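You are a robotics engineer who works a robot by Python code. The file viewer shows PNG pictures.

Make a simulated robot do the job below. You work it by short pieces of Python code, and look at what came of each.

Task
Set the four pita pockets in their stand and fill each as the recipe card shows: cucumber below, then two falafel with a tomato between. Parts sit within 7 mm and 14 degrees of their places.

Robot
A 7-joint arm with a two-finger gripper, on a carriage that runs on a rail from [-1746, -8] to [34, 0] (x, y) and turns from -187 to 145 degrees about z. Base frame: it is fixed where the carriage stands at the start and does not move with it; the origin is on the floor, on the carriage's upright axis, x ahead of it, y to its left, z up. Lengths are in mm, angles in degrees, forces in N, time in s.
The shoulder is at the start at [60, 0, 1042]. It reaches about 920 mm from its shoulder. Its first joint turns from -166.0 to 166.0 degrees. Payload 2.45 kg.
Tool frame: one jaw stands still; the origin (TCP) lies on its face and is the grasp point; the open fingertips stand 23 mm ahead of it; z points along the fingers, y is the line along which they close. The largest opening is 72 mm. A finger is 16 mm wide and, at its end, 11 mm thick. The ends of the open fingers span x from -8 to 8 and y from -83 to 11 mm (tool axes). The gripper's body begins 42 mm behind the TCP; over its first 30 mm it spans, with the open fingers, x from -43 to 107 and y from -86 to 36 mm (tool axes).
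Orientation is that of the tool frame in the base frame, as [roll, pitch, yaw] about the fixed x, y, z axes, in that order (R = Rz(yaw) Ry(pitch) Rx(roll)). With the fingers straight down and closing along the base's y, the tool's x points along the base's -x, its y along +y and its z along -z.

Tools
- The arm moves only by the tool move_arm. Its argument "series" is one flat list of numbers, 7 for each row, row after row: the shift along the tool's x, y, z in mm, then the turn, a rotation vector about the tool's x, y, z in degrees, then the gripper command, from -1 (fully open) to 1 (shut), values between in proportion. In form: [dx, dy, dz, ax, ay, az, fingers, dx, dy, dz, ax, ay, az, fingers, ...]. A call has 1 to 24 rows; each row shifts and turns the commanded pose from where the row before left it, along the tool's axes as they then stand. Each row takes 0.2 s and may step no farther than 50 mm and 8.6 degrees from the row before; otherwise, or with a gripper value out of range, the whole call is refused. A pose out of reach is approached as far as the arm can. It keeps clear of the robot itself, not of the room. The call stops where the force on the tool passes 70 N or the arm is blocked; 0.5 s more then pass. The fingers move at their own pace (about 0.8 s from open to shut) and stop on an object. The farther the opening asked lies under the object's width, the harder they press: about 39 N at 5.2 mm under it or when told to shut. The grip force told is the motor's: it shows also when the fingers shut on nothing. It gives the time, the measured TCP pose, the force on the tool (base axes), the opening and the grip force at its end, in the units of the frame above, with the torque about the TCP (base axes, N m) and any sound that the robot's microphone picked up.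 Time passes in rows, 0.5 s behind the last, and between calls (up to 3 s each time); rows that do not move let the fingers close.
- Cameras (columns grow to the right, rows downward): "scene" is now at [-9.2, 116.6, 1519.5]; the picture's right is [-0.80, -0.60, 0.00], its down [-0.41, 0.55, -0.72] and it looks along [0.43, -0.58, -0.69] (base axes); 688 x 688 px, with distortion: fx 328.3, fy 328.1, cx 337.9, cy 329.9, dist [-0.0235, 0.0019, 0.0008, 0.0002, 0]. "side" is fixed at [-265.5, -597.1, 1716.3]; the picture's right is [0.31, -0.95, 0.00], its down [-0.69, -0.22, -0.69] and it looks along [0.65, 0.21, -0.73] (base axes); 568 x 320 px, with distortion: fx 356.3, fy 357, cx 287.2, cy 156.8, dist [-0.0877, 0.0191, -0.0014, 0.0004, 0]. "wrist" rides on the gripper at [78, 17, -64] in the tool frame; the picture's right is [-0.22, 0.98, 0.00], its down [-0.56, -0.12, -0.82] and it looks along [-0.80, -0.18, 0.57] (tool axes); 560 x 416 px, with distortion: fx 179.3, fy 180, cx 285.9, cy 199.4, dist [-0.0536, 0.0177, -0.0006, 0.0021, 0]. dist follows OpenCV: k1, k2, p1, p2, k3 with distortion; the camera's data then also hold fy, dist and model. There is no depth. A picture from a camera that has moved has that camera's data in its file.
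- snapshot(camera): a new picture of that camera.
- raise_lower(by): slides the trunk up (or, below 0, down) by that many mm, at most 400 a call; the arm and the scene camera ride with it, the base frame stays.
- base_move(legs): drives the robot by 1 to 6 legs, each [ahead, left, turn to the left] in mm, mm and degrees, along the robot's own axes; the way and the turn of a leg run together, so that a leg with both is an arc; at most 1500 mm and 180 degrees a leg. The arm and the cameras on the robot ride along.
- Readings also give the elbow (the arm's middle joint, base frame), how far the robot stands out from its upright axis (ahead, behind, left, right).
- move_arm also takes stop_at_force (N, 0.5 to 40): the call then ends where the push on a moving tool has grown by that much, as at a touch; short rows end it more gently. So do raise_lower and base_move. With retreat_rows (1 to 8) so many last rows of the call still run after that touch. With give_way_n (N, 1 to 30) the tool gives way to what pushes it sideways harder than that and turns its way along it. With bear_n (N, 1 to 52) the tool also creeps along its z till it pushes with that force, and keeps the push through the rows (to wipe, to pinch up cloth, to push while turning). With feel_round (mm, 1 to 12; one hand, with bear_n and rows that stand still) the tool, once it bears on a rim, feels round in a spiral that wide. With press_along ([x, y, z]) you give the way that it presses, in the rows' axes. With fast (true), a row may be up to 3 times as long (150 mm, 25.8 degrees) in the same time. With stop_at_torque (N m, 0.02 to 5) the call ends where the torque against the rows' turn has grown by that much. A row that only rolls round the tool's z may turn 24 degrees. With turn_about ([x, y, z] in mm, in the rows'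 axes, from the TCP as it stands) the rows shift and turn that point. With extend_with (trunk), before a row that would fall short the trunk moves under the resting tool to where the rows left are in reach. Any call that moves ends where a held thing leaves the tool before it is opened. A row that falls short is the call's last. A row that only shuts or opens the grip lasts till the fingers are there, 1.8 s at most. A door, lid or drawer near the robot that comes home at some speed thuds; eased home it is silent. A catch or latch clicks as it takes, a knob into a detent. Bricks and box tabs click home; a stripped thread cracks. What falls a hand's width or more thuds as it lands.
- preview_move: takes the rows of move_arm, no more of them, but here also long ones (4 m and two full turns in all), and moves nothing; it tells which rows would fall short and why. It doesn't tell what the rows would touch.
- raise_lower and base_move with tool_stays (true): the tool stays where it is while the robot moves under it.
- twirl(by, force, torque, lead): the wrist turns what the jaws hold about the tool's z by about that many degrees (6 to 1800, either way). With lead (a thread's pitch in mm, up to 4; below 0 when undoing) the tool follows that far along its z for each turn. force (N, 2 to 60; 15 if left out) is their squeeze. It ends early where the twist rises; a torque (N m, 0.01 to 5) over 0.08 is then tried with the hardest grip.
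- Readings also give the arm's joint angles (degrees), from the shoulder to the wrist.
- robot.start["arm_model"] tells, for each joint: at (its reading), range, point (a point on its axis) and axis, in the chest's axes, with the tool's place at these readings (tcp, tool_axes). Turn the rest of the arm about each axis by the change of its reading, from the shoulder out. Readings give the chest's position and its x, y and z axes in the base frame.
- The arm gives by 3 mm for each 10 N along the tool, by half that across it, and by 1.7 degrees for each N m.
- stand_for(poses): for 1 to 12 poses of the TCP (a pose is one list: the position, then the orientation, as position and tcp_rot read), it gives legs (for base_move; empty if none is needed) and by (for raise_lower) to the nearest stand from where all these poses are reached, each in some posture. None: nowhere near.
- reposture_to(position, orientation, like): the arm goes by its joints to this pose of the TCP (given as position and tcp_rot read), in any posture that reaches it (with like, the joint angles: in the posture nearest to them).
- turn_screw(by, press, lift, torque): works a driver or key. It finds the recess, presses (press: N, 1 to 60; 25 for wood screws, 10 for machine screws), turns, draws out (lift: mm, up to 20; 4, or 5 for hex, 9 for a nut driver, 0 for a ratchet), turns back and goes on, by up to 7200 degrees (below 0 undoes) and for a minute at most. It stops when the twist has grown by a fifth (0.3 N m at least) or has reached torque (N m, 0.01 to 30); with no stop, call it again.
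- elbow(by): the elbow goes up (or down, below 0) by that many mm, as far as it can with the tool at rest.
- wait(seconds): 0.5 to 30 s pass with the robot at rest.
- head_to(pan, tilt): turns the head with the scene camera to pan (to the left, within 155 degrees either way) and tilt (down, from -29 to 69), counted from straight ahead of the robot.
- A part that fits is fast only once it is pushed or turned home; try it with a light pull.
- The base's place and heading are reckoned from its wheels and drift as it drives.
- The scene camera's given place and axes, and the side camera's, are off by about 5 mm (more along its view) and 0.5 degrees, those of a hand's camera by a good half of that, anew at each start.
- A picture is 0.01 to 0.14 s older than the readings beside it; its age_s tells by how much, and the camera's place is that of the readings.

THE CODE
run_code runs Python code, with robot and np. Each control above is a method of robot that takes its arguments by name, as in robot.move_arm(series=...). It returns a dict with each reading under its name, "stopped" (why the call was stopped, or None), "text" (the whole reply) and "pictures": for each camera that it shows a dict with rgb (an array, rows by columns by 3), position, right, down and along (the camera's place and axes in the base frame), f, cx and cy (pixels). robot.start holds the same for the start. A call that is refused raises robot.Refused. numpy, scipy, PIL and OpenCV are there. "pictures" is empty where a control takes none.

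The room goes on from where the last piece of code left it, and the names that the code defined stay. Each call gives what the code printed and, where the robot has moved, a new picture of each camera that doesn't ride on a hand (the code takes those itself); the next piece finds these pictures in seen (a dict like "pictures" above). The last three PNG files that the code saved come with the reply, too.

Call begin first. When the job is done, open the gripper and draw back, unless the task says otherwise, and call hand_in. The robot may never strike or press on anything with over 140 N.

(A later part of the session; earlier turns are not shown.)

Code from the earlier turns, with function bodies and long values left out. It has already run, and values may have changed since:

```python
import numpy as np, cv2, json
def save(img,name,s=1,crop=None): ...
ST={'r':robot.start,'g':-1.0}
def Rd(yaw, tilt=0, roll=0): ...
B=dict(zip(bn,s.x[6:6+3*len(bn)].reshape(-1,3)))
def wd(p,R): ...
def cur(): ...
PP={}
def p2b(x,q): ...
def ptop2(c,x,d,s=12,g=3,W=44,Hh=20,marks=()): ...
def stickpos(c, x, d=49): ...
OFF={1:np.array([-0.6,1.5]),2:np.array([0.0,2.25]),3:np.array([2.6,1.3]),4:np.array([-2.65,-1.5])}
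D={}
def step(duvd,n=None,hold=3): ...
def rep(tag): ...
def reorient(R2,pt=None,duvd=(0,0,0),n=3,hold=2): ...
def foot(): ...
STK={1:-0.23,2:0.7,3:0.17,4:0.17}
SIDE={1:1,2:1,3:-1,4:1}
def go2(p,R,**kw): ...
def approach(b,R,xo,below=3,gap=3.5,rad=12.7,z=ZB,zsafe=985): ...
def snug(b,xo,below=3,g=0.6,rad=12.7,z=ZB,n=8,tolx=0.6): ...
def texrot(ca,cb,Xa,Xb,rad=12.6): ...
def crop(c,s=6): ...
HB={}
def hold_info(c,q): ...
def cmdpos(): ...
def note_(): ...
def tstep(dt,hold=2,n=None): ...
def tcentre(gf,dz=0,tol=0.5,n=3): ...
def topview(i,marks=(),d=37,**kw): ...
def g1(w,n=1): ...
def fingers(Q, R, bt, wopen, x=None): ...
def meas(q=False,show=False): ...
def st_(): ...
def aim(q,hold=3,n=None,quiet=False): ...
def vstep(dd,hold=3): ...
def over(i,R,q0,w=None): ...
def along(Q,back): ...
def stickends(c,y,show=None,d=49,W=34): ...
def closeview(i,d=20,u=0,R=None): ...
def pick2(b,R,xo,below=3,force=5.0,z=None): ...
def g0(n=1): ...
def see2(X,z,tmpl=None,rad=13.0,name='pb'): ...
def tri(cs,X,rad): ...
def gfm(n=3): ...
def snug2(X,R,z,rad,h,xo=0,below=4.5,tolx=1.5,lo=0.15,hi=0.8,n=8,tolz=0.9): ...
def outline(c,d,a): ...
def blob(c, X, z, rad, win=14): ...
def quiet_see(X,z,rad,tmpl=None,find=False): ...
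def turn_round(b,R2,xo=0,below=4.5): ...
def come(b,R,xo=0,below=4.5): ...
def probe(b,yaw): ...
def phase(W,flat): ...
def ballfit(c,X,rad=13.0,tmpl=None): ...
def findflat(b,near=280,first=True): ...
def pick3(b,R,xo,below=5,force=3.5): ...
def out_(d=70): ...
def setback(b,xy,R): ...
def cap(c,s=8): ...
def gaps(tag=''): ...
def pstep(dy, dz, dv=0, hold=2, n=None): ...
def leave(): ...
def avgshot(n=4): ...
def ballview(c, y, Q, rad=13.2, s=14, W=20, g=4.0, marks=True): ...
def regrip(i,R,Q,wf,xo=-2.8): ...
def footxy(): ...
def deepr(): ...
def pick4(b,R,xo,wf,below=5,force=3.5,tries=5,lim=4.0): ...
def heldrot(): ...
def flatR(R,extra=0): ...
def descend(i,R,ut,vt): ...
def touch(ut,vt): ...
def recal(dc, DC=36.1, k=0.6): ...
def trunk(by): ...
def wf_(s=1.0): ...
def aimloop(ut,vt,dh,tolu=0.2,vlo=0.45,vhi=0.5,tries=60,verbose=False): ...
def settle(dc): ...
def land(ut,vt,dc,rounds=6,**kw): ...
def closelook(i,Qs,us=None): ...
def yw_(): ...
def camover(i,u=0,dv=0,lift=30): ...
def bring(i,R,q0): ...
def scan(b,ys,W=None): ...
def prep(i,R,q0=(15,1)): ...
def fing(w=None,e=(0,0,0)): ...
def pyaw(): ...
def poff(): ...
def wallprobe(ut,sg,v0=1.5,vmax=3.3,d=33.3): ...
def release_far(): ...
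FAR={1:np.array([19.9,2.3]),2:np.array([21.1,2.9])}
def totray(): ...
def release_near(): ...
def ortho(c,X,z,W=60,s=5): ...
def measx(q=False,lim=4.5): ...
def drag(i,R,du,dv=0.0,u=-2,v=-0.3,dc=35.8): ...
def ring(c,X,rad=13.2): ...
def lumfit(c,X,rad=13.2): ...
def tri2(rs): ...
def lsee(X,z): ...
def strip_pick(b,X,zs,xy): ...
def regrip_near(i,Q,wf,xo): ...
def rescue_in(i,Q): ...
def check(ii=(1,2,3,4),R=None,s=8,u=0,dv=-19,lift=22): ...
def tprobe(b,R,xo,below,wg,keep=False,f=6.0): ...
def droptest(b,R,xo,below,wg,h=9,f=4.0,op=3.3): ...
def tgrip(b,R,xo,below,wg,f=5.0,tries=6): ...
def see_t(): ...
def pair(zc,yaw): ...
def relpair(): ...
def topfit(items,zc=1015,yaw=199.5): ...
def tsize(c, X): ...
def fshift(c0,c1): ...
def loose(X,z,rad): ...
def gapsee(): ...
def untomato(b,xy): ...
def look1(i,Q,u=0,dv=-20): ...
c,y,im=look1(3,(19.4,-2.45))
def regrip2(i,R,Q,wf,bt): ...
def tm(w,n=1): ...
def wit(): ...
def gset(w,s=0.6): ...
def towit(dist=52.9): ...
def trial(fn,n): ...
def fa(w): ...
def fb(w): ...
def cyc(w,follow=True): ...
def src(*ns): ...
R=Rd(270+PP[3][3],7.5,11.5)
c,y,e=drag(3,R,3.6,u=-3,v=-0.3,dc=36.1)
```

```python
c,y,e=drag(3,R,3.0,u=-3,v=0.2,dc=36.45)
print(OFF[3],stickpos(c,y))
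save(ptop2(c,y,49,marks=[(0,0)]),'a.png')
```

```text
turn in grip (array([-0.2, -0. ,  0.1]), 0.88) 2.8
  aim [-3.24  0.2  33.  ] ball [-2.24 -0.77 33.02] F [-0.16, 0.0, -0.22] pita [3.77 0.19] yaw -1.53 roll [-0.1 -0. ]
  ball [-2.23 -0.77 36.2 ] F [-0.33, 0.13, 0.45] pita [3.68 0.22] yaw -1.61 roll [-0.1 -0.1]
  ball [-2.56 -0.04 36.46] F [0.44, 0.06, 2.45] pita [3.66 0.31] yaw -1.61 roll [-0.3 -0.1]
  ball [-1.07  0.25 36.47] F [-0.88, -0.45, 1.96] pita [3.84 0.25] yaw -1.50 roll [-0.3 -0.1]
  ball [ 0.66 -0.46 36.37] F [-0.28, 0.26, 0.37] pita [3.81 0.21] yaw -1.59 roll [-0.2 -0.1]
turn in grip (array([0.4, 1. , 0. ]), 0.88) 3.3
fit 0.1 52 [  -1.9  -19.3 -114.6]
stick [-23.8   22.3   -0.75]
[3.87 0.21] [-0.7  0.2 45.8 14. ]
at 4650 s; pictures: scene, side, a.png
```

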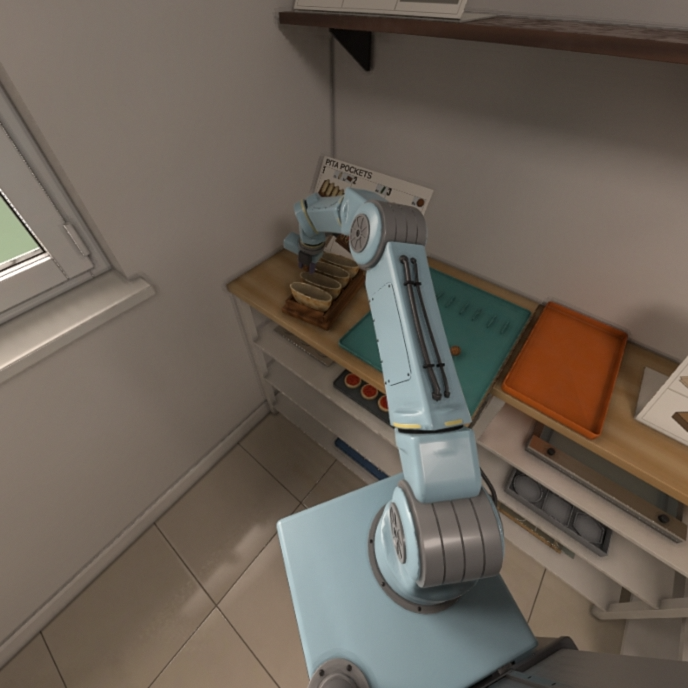

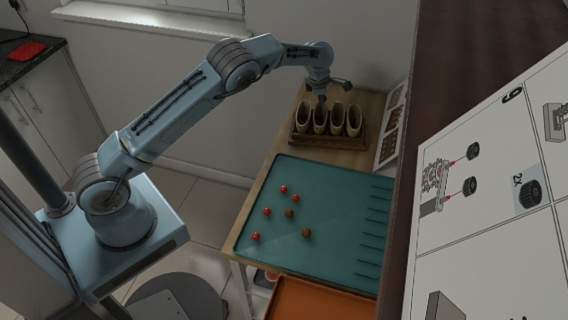

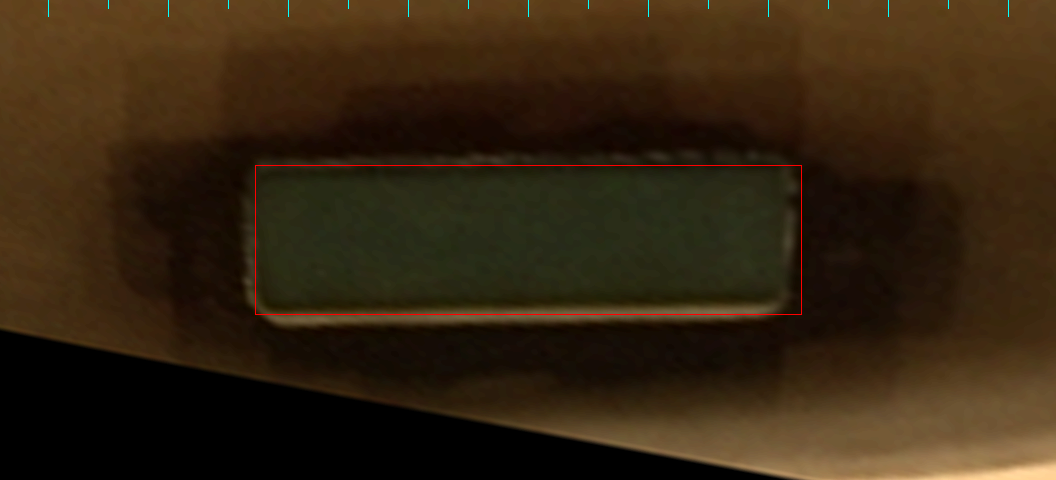

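```python
STK[3]=-0.75
bring(3,R,(-12,0))
for q in ([-14,0,-8],[-17,0,10],[-19,0,22],[-20,0,27]): aim(q)
print(fing())
print(fing(e=(-4,0,0)))
print(fing(e=(-8,0,0)))
```

```text
turn in grip (array([ 0.2,  0.9, -0.1]), 0.87) 3.7
  aim [-14   0  -8] ball [-14.42  -0.3   -9.27] F [-0.02, 0.02, -0.22] pita [3.85 0.16] yaw -1.52 roll [-0. -0.]
  aim [-17   0  10] ball [-16.46  -1.29   9.41] F [-0.1, 0.41, -0.21] pita [3.76 0.18] yaw -1.60 roll [-0.2 -0.1]
  aim [-19   0  22] ball [-18.85  -1.55  21.91] F [0.26, 0.02, -0.01] pita [3.48 0.63] yaw -2.63 roll [-0.7 -0.2]
  aim [-20   0  27] ball [-18.74  -2.32  27.52] F [-0.04, -0.15, 0.13] pita [ 3.09 -0.26] yaw -5.26 roll [-0.2 -0.1]
{'fix': (2.7, [-40.6, -10.2, 36.3], 38.5), 'mov': (6.3, [3.1, 14.1, 0.4], 31.4)}
{'fix': (1.3, [-56.5, 10.0, 0.7], 38.5), 'mov': (6.4, [-0.9, 14.1, 0.4], 31.4)}
{'fix': (-1.2, [-60.5, 10.0, 0.7], 38.5), 'mov': (6.3, [-4.9, 14.1, 0.4], 31.4)}
at 4659 s; pictures: scene, side
```

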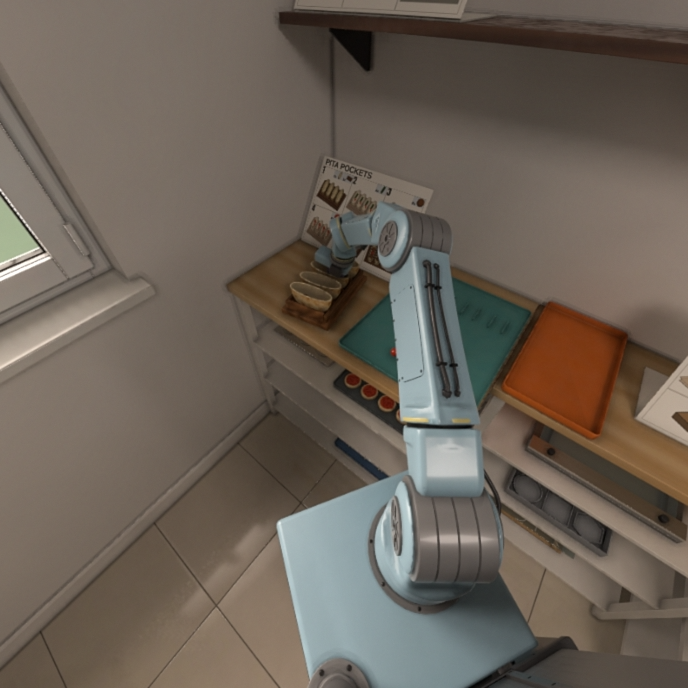

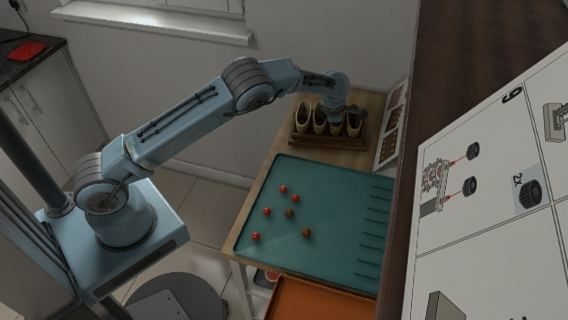

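```python
step([3,-0.5,-3],n=3);meas()
R2=Rd(280.8,0.5,11.5)
reorient(R2,pt=HB['bt'],duvd=(0,0,0),n=5);meas(show=True)
D['ks']=[];note_()
print(fing());print(fing(e=(-4,0,0)));print(fing(e=(-8,0,0)))
```

```text
ball [-16.44  -1.85  22.92] F [-0.06, -0.33, 0.25] pita [ 3.   -0.14] yaw -5.45 roll [-0.2 -0.1]
  ball [-15.41  -0.36  23.17] F [0.1, 0.54, 0.08] pita [ 2.96 -0.26] yaw -5.33 roll [-0.4 -0.1]
{'fix': (5.5, [-38.6, 8.7, 32.8], 32.8), 'mov': (6.7, [6.7, 12.5, 23.5], 25.7)}
{'fix': (4.3, [-42.6, 8.7, 32.8], 32.8), 'mov': (6.7, [2.7, 12.5, 23.5], 25.7)}
{'fix': (2.8, [-46.6, 8.7, 32.8], 32.8), 'mov': (6.9, [-1.3, 12.5, 23.5], 25.7)}
at 4662 s; pictures: scene, side, w.png
```

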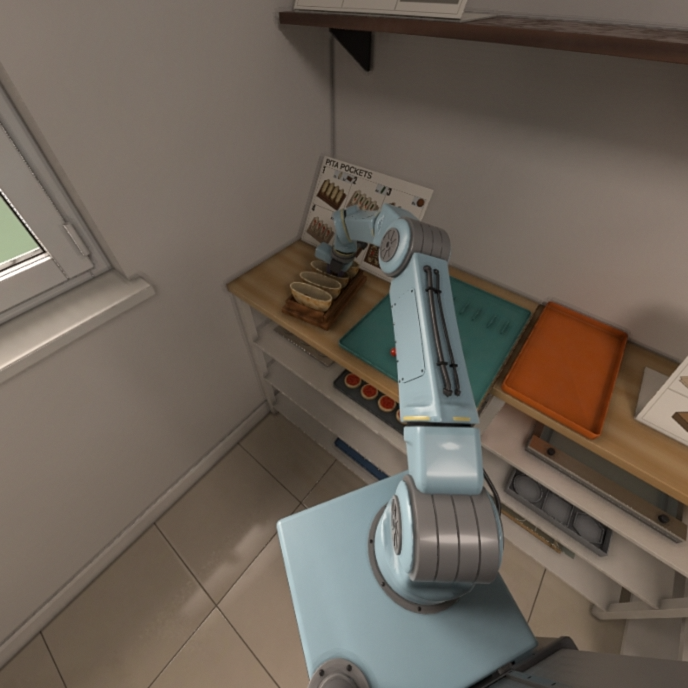

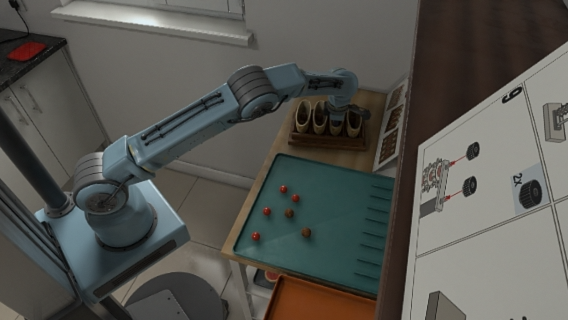

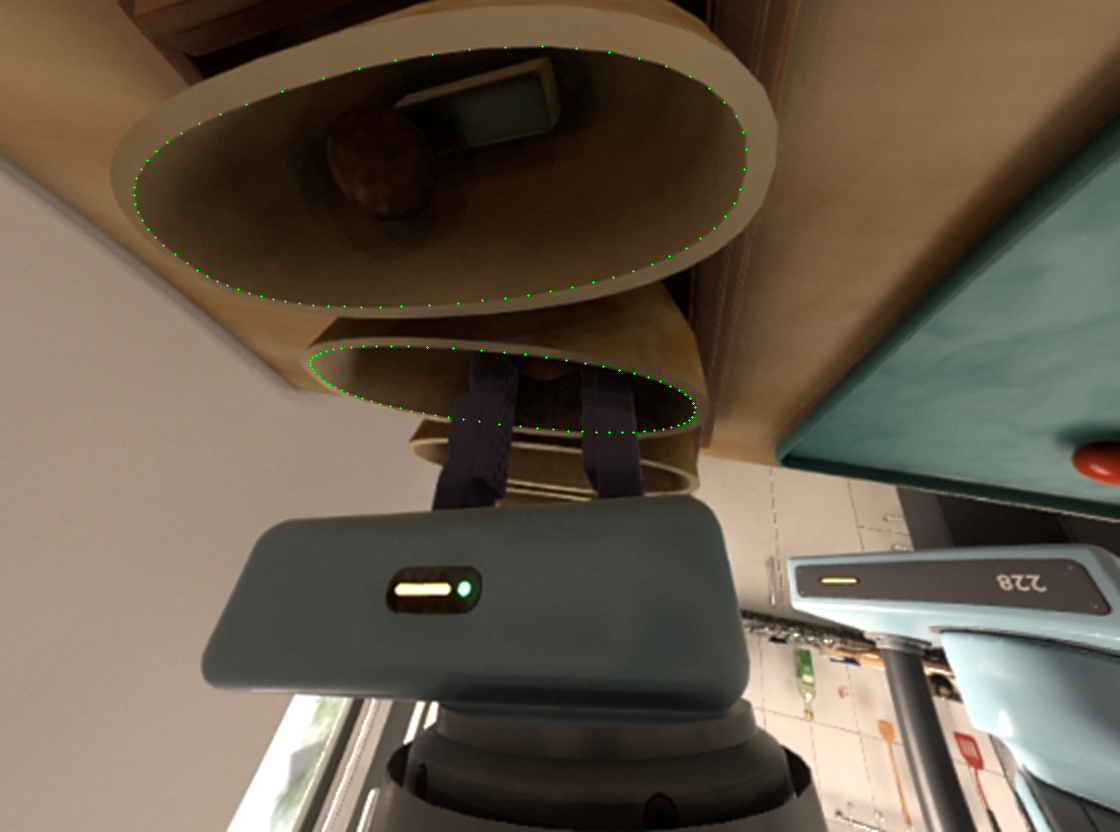

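```python
for k in range(14):
    yw=pyaw();o=poff()
    if o[0]<1.7 and yw>-2: break
    dv=-0.7 if yw<-1.5 else (0.4 if yw>1 else 0)
    du=-0.8 if o[0]>1.7 else 0
    step([du,dv,0],n=1,hold=3);meas()
print(fing())
```

```text
ball [-16.14  -2.11  23.33] F [0.23, -0.06, 0.11] pita [ 3.02 -0.16] yaw -5.42 roll [-0.2 -0. ]
  ball [-17.46  -2.75  22.34] F [-0.24, -0.05, -0.32] pita [ 3.11 -0.29] yaw -5.32 roll [-0.2 -0. ]
  ball [-19.08  -3.97  23.39] F [-0.2, -0.18, -0.09] pita [ 3.15 -0.2 ] yaw -5.38 roll [-0.1 -0. ]
  ball [-19.91  -4.41  23.44] F [-0.37, 0.11, -0.04] pita [ 3.04 -0.29] yaw -5.19 roll [-0.3  0. ]
  ball [-19.93  -4.37  23.52] F [0.23, -0.28, -0.18] pita [ 3.07 -0.34] yaw -5.25 roll [-0.3 -0. ]
  ball [-20.78  -4.52  23.65] F [-0.21, -0.05, -0.02] pita [ 2.61 -1.6 ] yaw -4.29 roll [ 1.4 -0.2]
  ball [-20.66  -4.58  23.59] F [-0.14, 0.06, 0.44] pita [ 2.47 -1.31] yaw -3.50 roll [ 0.8 -0.1]
  ball [-21.94  -5.28  23.34] F [-0.12, 0.04, 0.03] pita [ 1.57 -0.56] yaw 0.99 roll [-0.1 -0. ]
{'fix': (2.6, [-44.5, -9.8, 32.8], 33.0), 'mov': (8.2, [-9.8, -10.6, 25.8], 25.9)}
at 4669 s; pictures: scene, side
```

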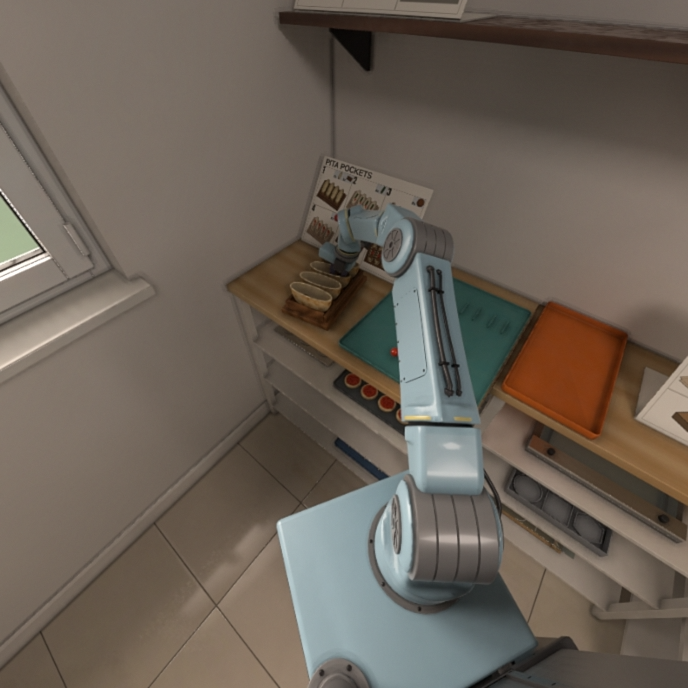

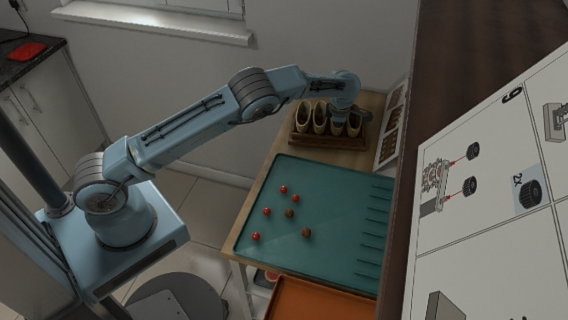

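```python
step([4,2.5,-1],n=4);meas()
step([4,0.5,-12],n=3);meas()
step([0,0,-22],n=4);meas()
leave();heldrot()
R=Rd(270+PP[3][3],7.5,11.5)
go2(cur()[0],R)
c,y=camover(3,u=0,dv=-18,lift=26);print(stickends(c,y)[0],stickpos(c,y),OFF[3],PP[3])
save(ptop2(c,y,49,marks=[(0,0)]),'a.png')
```

```text
ball [-16.46  -3.18  22.31] F [-0.07, 0.19, -0.14] pita [ 1.51 -0.64] yaw 1.06 roll [-0.2 -0. ]
  ball [-13.82  -2.75  10.8 ] F [-0.35, 0.16, 0.16] pita [ 1.43 -0.61] yaw 0.98 roll [-0.4 -0.1]
  ball [-12.94  -2.1  -10.98] F [-0.38, 0.03, -0.29] pita [ 1.45 -0.59] yaw 1.01 roll [-0.3 -0.1]
turn in grip (array([0.1, 0.7, 0.1]), 0.88) 3.0
fit 0.11 51 [   1.1  -18.5 -114. ]
[-23.9   22.4   -0.75] [-0.8  0.1 46.  13.8] [ 1.45 -0.59] [ 654.   -476.76  944.6    11.81    0.      0.  ]
at 4678 s; pictures: scene, side, a.png
```

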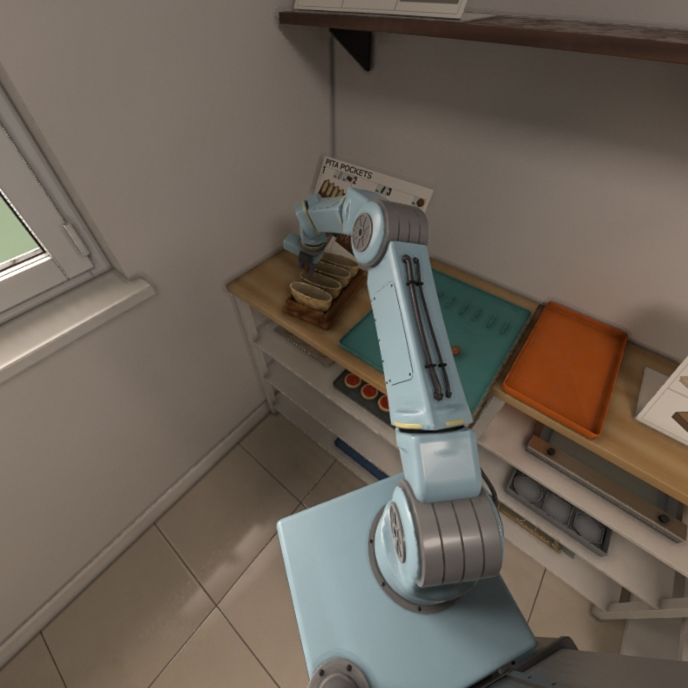

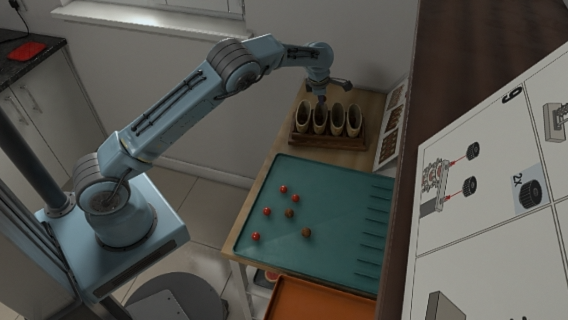

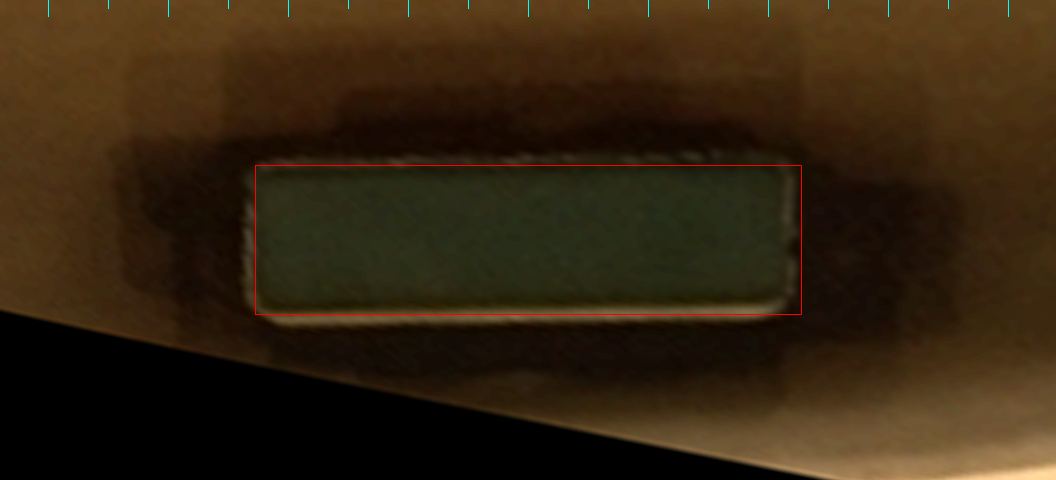

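```python
SIDE[3]=1
totray()
ca,cb=setback('f1',(405,-425),flatR(Rd(290,7.5,11.5)))
W=scan('f1',[290,275,260])
print(phase(W,23.5))
```

```text
set down [  5.  -12.3  17.1] [ 403.9 -427.   876.3] (array([-1.1, -0.2,  0. ]), 0.87)
  yaw 290 width 23.80 before [  0.6 -13.6  20.1] after [  0.2 -12.4  20.1]
  yaw 275 width 24.96 before [ -0.7 -13.6  20.3] after [ -0.5 -13.1  20.3]
  yaw 260 width 24.96 before [ -0.4 -13.9  20.2] after [ -0.1 -13.4  20.2]
(np.float64(18.25), np.float64(0.21695006796651448))
at 4716 s; pictures: scene, side
```

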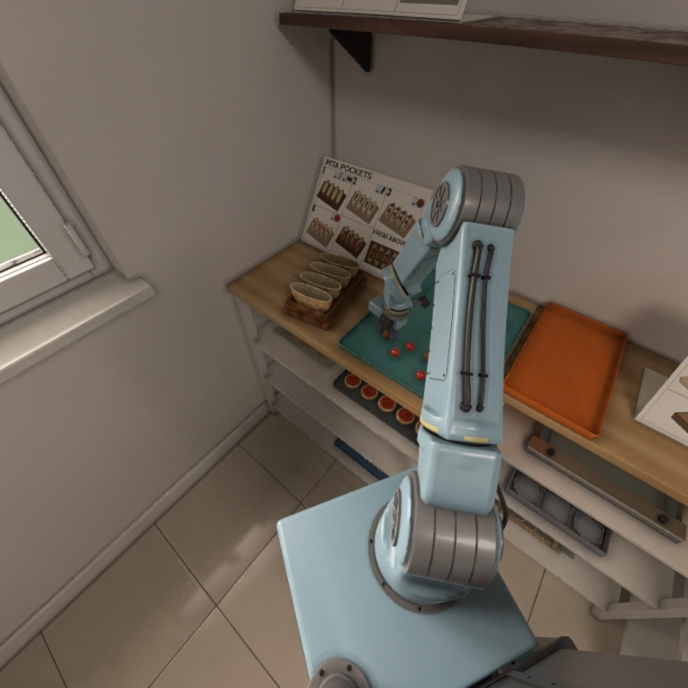

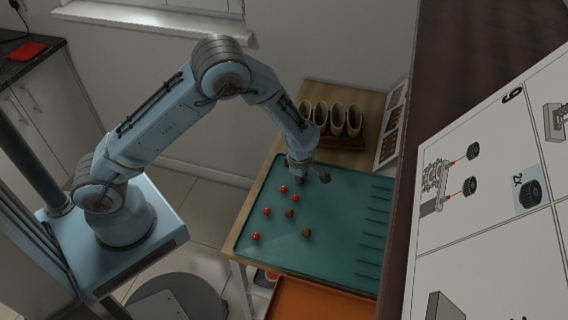

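```python
im=pick4('f1',Rd(266.5,7.5,13),xo=-2.2,wf=25.3,below=4.5,lim=1.8)
print(HB['rot'],HB['w']);save(im,'a.png')
```

```text
gf 9.8 width 26.14 before [ -1.74 -13.83  19.83] [-3.3  0.4 -0.3] held [ -1.57 -13.15  19.7 ] [ 0.3 -0.6 -0.6]
gf 2.4 width 26.00 before [ -2.62 -14.21  20.11] [-1.1  0.3  0.7] held [ -3.28 -13.83  19.93] [-4.  -0.4 -0.8]
gf 3.6 width 26.00 before [ -2.6  -13.73  19.92] [-0.6 -0.2 -0.2] held [ -3.04 -13.39  19.78] [-2.2 -0.  -0.2]
gf 3.8 width 26.04 before [ -1.69 -14.02  19.96] [-0.1 -0.8  0.6] held [ -1.1  -13.43  19.94] [-1.   0.3 -0.1]
gf 3.4 width 26.02 before [ -2.65 -14.03  19.93] [-1.9  0.5  0.3] held [ -3.36 -13.63  19.74] [-3.3 -0.6 -0. ]
Traceback (most recent call last):
  File "code322", line 1, in <module>
    im=pick4('f1',Rd(266.5,7.5,13),xo=-2.2,wf=25.3,below=4.5,lim=1.8)
  File "code176", line 13, in pick4
    else: raise Exception('no clean grip')
          ^^^^^^^^^^^^^^^^^^^^^^^^^^^^^^^^
Exception: no clean grip
at 4751 s; pictures: scene, side
```

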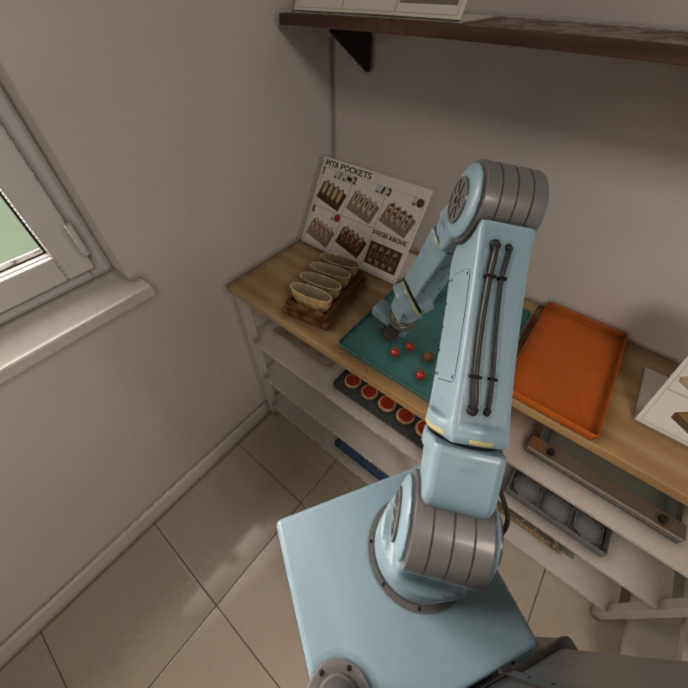

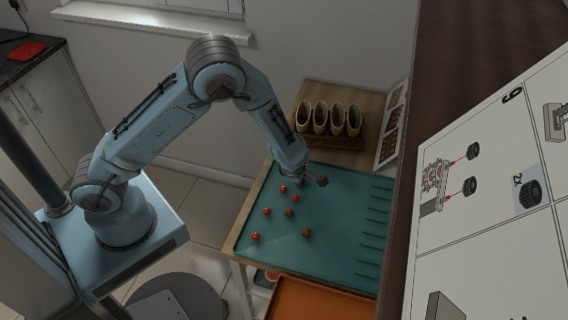

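```python
im=pick4('f1',Rd(266.5,7.5,12.5),xo=-1.8,wf=26.0,below=4.5,lim=1.8,tries=6)
print(HB['rot'],HB['w']);save(im,'a.png')
```

```text
gf 3.2 width 25.97 before [ -1.46 -14.26  19.69] [ 0.2 -0.2  0.4] held [ -1.75 -13.63  19.51] [-4.   0.1 -0.2]
gf 1.4 width 25.69 before [ -1.69 -14.21  19.77] [-1.2  0.2 -0.3] held [ -2.53 -13.86  19.58] [-2.8 -0.1  0.2]
gf 3.3 width 25.66 before [ -1.57 -13.74  20.13] [-0.3 -0.4 -0.4] held [ -1.85 -13.38  20.01] [-5.4  1.6  0. ]
gf 3.2 width 25.63 before [ -1.61 -14.05  20.07] [0.3 0.  0.4] held [ -3.06 -13.51  19.74] [-4.9 -0.2 -0.1]
gf 3.2 width 25.59 before [ -1.92 -14.2   19.77] [ 0.5 -0.5  0.1] held [ -2.85 -13.24  19.43] [-3.6  0.2 -0.4]
gf 1.1 width 25.27 before [ -2.04 -13.6   20.29] [ 0.2 -0.1 -0.9] held [ -2.45 -13.11  20.11] [-1.7  0.5 -0.5]
Traceback (most recent call last):
  File "code323", line 1, in <module>
    im=pick4('f1',Rd(266.5,7.5,12.5),xo=-1.8,wf=26.0,below=4.5,lim=1.8,tries=6)
  File "code176", line 13, in pick4
    else: raise Exception('no clean grip')
          ^^^^^^^^^^^^^^^^^^^^^^^^^^^^^^^^
Exception: no clean grip
at 4783 s; pictures: scene, side
```

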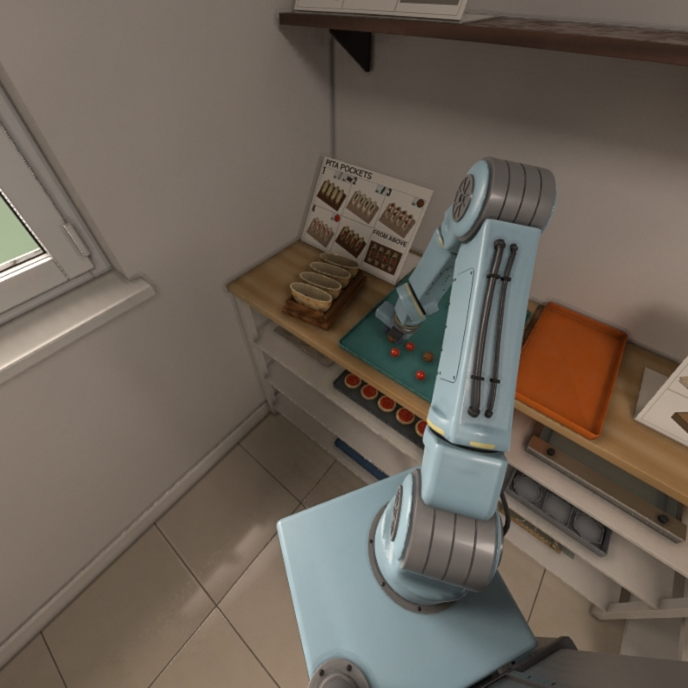

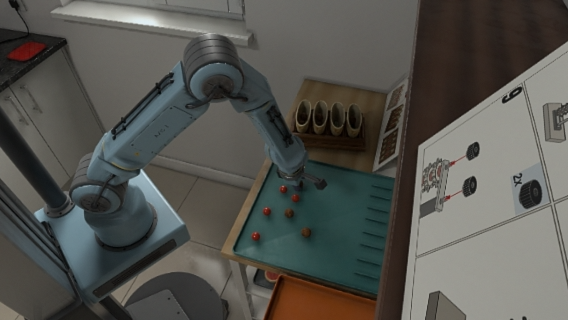

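```python
print(B['f1'],cur()[0],ST['r']['position'])
W=scan('f1',[260,275,290,305])
print(phase(W,23.5),B['f1'])
```

```text
[ 384.09 -423.08  876.3 ] [ 367.01 -422.22  893.33] [367.3, -422.3, 894.5]
  yaw 260 width 24.58 before [ -0.7 -13.4  19.9] after [ -0.7 -13.3  19.9]
  yaw 275 width 23.79 before [ -0.7 -13.7  20.2] after [ -0.7 -12.7  20.1]
  yaw 290 width 24.94 before [ -0.5 -13.3  20. ] after [ -0.7 -13.4  20. ]
  yaw 305 width 24.93 before [ -0.4 -13.9  19.7] after [ -0.5 -13.8  19.8]
(np.float64(2.0), np.float64(0.31540053011392455)) [ 383.06 -423.18  876.3 ]
at 4811 s; pictures: scene, side
```

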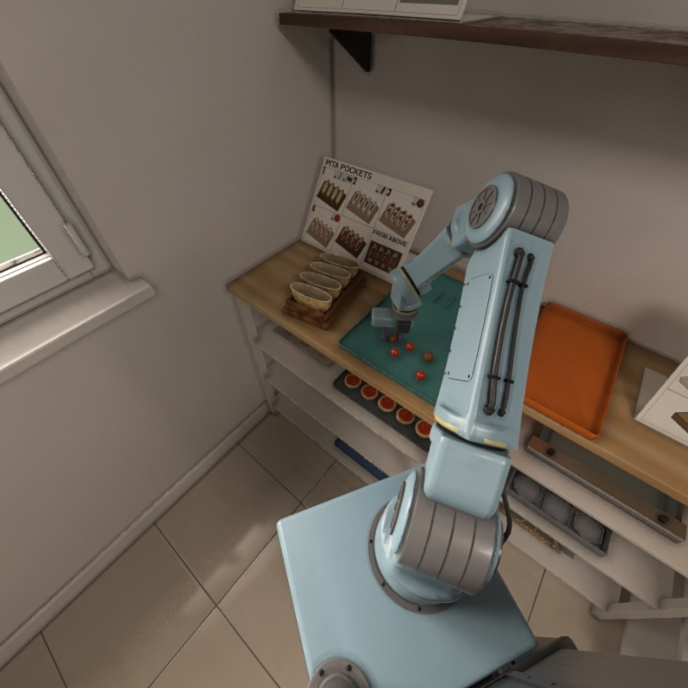

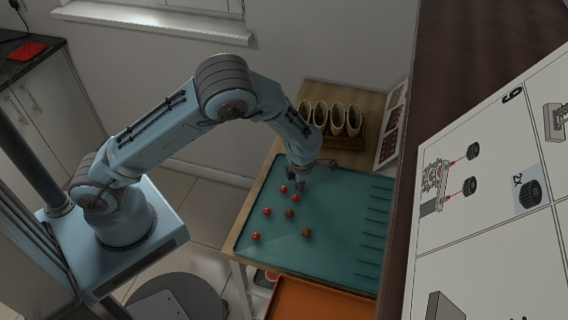

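```python
im=pick4('f1',Rd(296.5,7.5,11),xo=-1.9,wf=25.7,below=4.5,lim=4.0,tries=3)
print(HB['rot'],HB['w'],B['f1']);save(im,'a.png')
```

```text
gf 4.7 width 25.85 before [ -1.42 -13.94  20.2 ] [-0.9  0.3  0.3] held [ -1.71 -13.2   20.01] [-3.7  0.6 -1.6]
bt [ -1.71 -13.54  20.01]
[-3.7  0.6 -1.6] 25.854666666666667 [ 382.91 -425.14  876.3 ]
at 4816 s; pictures: scene, side, a.png
```

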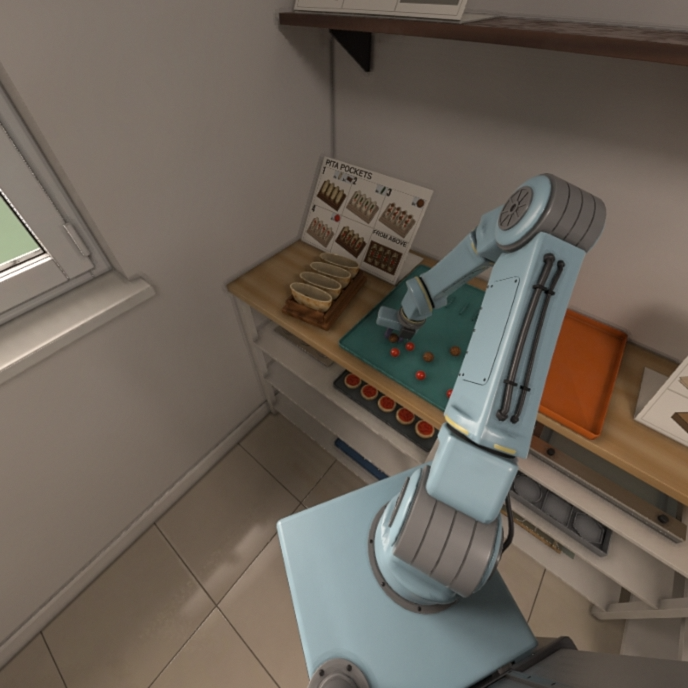

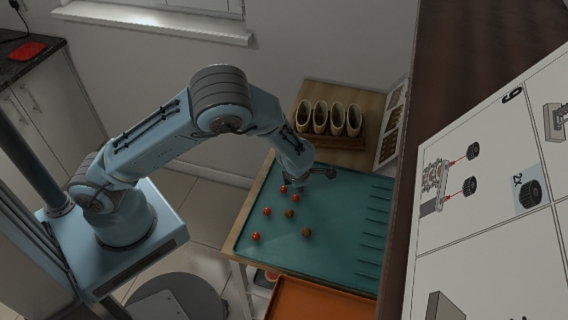

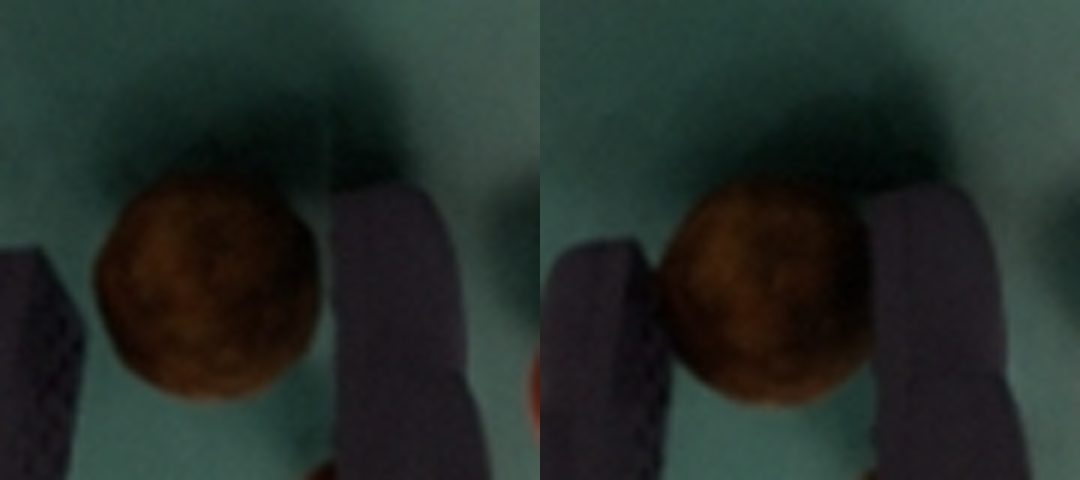

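```python
R=flatR(Rd(270+PP[3][3],7.5,11),-0.6)
c,y,e=prep(3,R)
print(HB['rot2'],wd(p2b(PP[3],[21,2,36])-R@HB['bt'],R),ST['r']['trunk travel left (down, up)'])
print(fingers([20.9,2.4,36],R,HB['bt'],HB['w']+3.3,x=PP[3]))
save(ptop2(c,y,49,marks=[(0,0)]),'a.png')
```

```text
turn in grip (array([ 0.3, -0.1, -0.4]), 0.91) 4.9
fit 0.15 46 [   4.8  -19.3 -110.8]
stick [-23.7  22.7  -0.5] [-0.5  0.1 46.2 13.8]
[ 0.3 -0.1 -0.4] 678.6389652449628 [-571.0, 19.0]
{'fix': (np.float64(6.5), array([-17.1,  13.5,  -0.2]), 'lowest', np.float64(47.1)), 'mov': (np.float64(1.5), array([47.8,  8.9, 34.7]), 'lowest', np.float64(37.4))}
at 4824 s; pictures: scene, side, a.png
```

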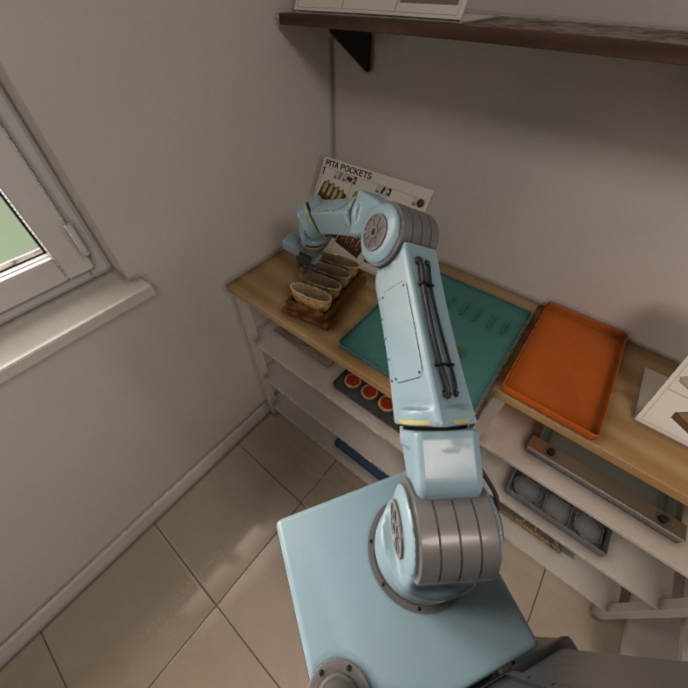

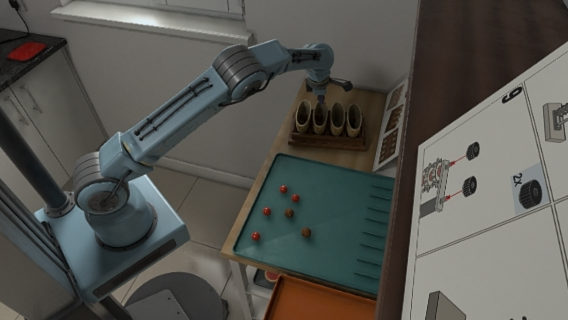

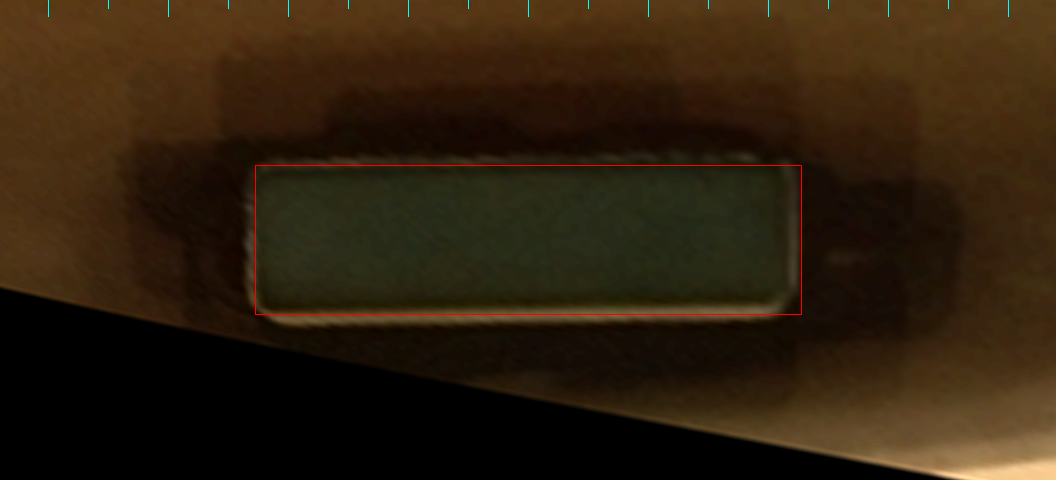

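```python
STK[3]=-0.62
R=flatR(Rd(270+PP[3][3],7.5,11),-0.3)
ut=STK[3]+21.55
descend(3,R,ut,1.5)
land(ut,2.3,35.9,tolu=.15,vlo=.35,vhi=.35)
print(fing(HB['w']+3.3))
```

```text
turn in grip (array([-0.3, -0.3, -0.1]), 0.9) 4.5
  aim [20.  1. 27.] ball [19.53  1.1  26.19] F [0.47, -0.27, -0.32] pita [ 1.46 -0.59] yaw 1.09 roll [-0.3 -0.1]
  aim [20.41  1.5  31.  ] ball [20.63  1.88 31.84] F [0.08, -0.14, -0.44] pita [ 1.42 -0.6 ] yaw 0.98 roll [-0.4 -0.1]
down after 15 [20.92  2.33 35.52] F [-0.1, -0.03, 1.2] pita [ 1.48 -0.04] yaw 1.86 roll [-0.3 -0.1]
{'fix': (5.3, [-17.2, 14.7, -0.3], 46.8), 'mov': (2.3, [48.0, 8.2, 34.0], 36.8)}
at 4847 s; pictures: scene, side
```

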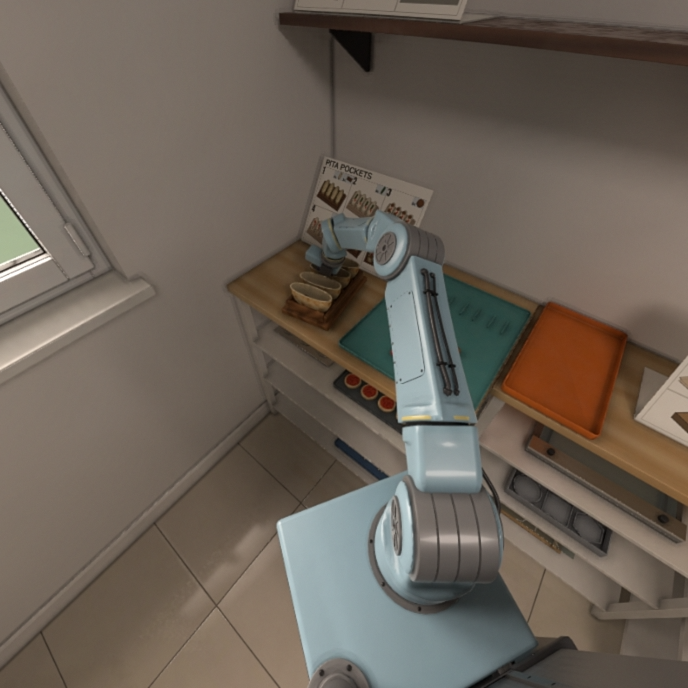

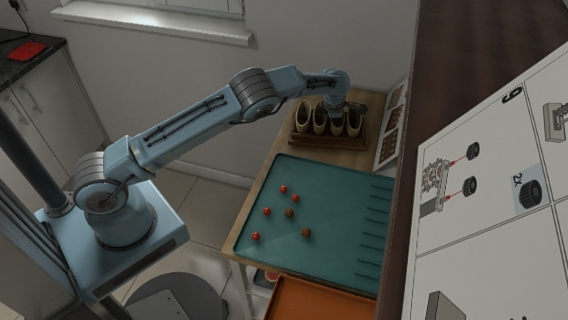

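```python
recal(35.5);print(D['tx'])
release_far()
Q=HB['rest'][:2].copy()
go2(cur()[0],Rd(270+PP[3][3],7.5,0))
c,y,im=look1(3,Q);save(im,'a.png');print(Q,OFF[3],PP[3])
```

```text
range fix [-0.36 -0.04  0.35]
[21.09  2.68 35.92]
  open gap fixed 0.19 moving 3.11  x 0.30 z -0.43 F [0.2, 0.03, 0.27] pita [ 1.44 -0.19] yaw 1.79 roll [-0.3 -0.1]
  away gap fixed 1.97 moving 1.33  x 0.30 z 0.20 F [-0.23, -0.26, -0.12] pita [ 1.37 -0.16] yaw 1.88 roll [-0.2 -0.1]
  lift gap fixed 1.71 moving 1.59  x 0.31 z 1.14 F [0, 0, 0] pita [ 1.35 -0.18] yaw 1.83 roll [-0.2 -0.2]
  more gap fixed 1.99 moving 1.31  x -0.58 z 3.58 F [-0.33, -0.53, -0.12] pita [ 1.31 -0.17] yaw 1.87 roll [-0.4 -0.2]
  open gap fixed 2.16 moving 4.24  x 0.08 z 3.59 F [0.09, -0.06, -0.13] pita [ 1.41 -0.16] yaw 1.83 roll [-0.2 -0.1]
  up gap fixed 4.48 moving 1.92  x -0.05 z 5.18 F [0.31, -0.27, -0.33] pita [ 1.49 -0.16] yaw 1.88 roll [-0.2 -0.1]
  up gap fixed 3.25 moving 3.15  x -1.98 z 18.39 F [0, 0, 0] pita [ 1.48 -0.23] yaw 2.00 roll [-0.4 -0.1]
  up gap fixed 3.44 moving 2.96  x -4.19 z 42.23 F [0, 0, 0] pita [ 1.63 -0.2 ] yaw 1.97 roll [-0.3 -0.1]
fit 0.12 58 [   0.2  -20.  -118.3]
[-24.2   7.6  -8.3]
[21.09  2.68] [ 1.63 -0.2 ] [ 654.11 -476.35  944.6    12.77    0.      0.  ]
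at 4860 s; pictures: scene, side, a.png
```

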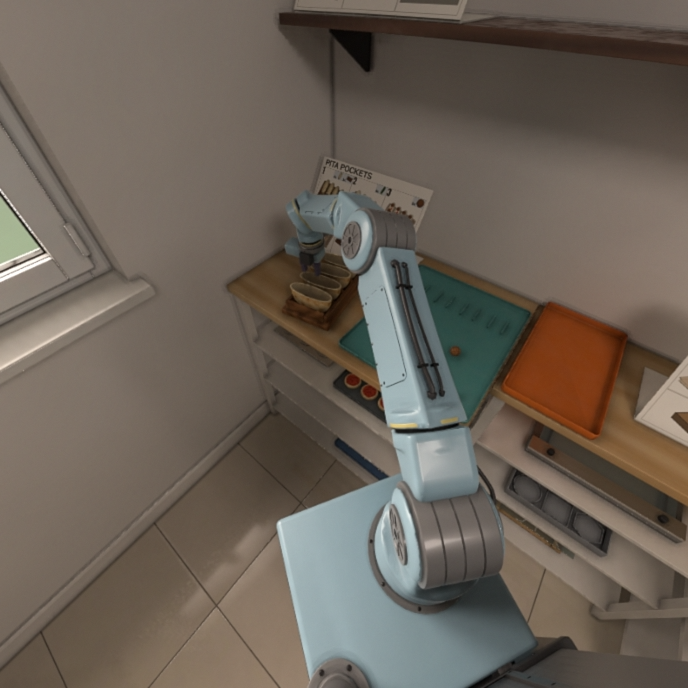

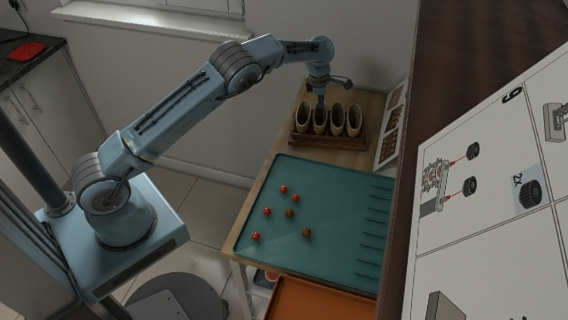

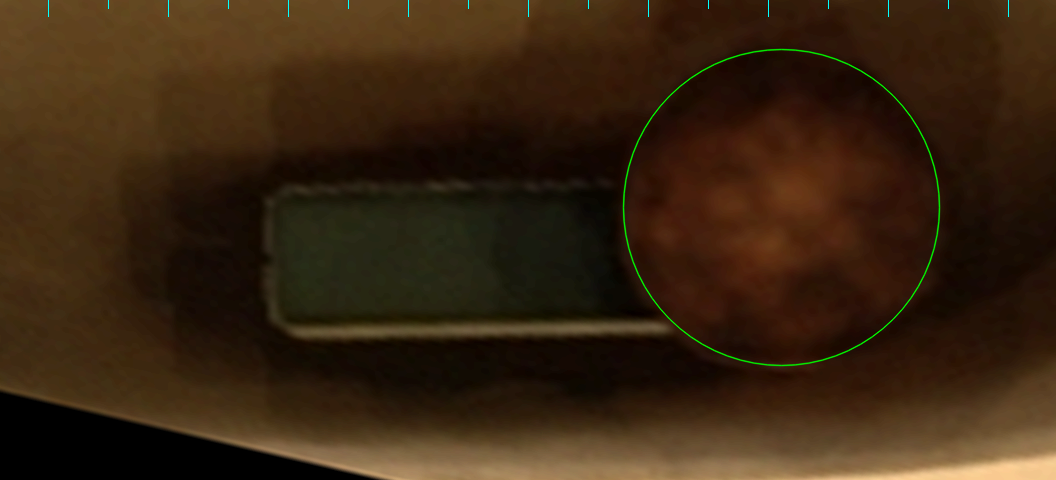

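```python
FAR[3]=np.array([20.8,2.4])
totray()
ph,e,W=findflat('f2',near=280)
print(B['f2'])
```

```text
yaw 250 width 25.37 before [ -0.2 -13.6  20. ] after [  0.1 -13.5  20.1]
  yaw 265 width 23.99 before [  0.  -13.3  19.9] after [  0.1 -12.8  19.9]
  yaw 280 width 24.52 before [  0.5 -13.6  19.9] after [  0.6 -12.5  19.9]
  yaw 269.8 width 23.41 before [  0.8 -13.6  20.2] after [  0.8 -12.3  20.2]
f2 flats at 44.75 0.24 -> 44.75 0.21
[ 273.54 -426.88  876.3 ]
at 4892 s; pictures: scene, side
```

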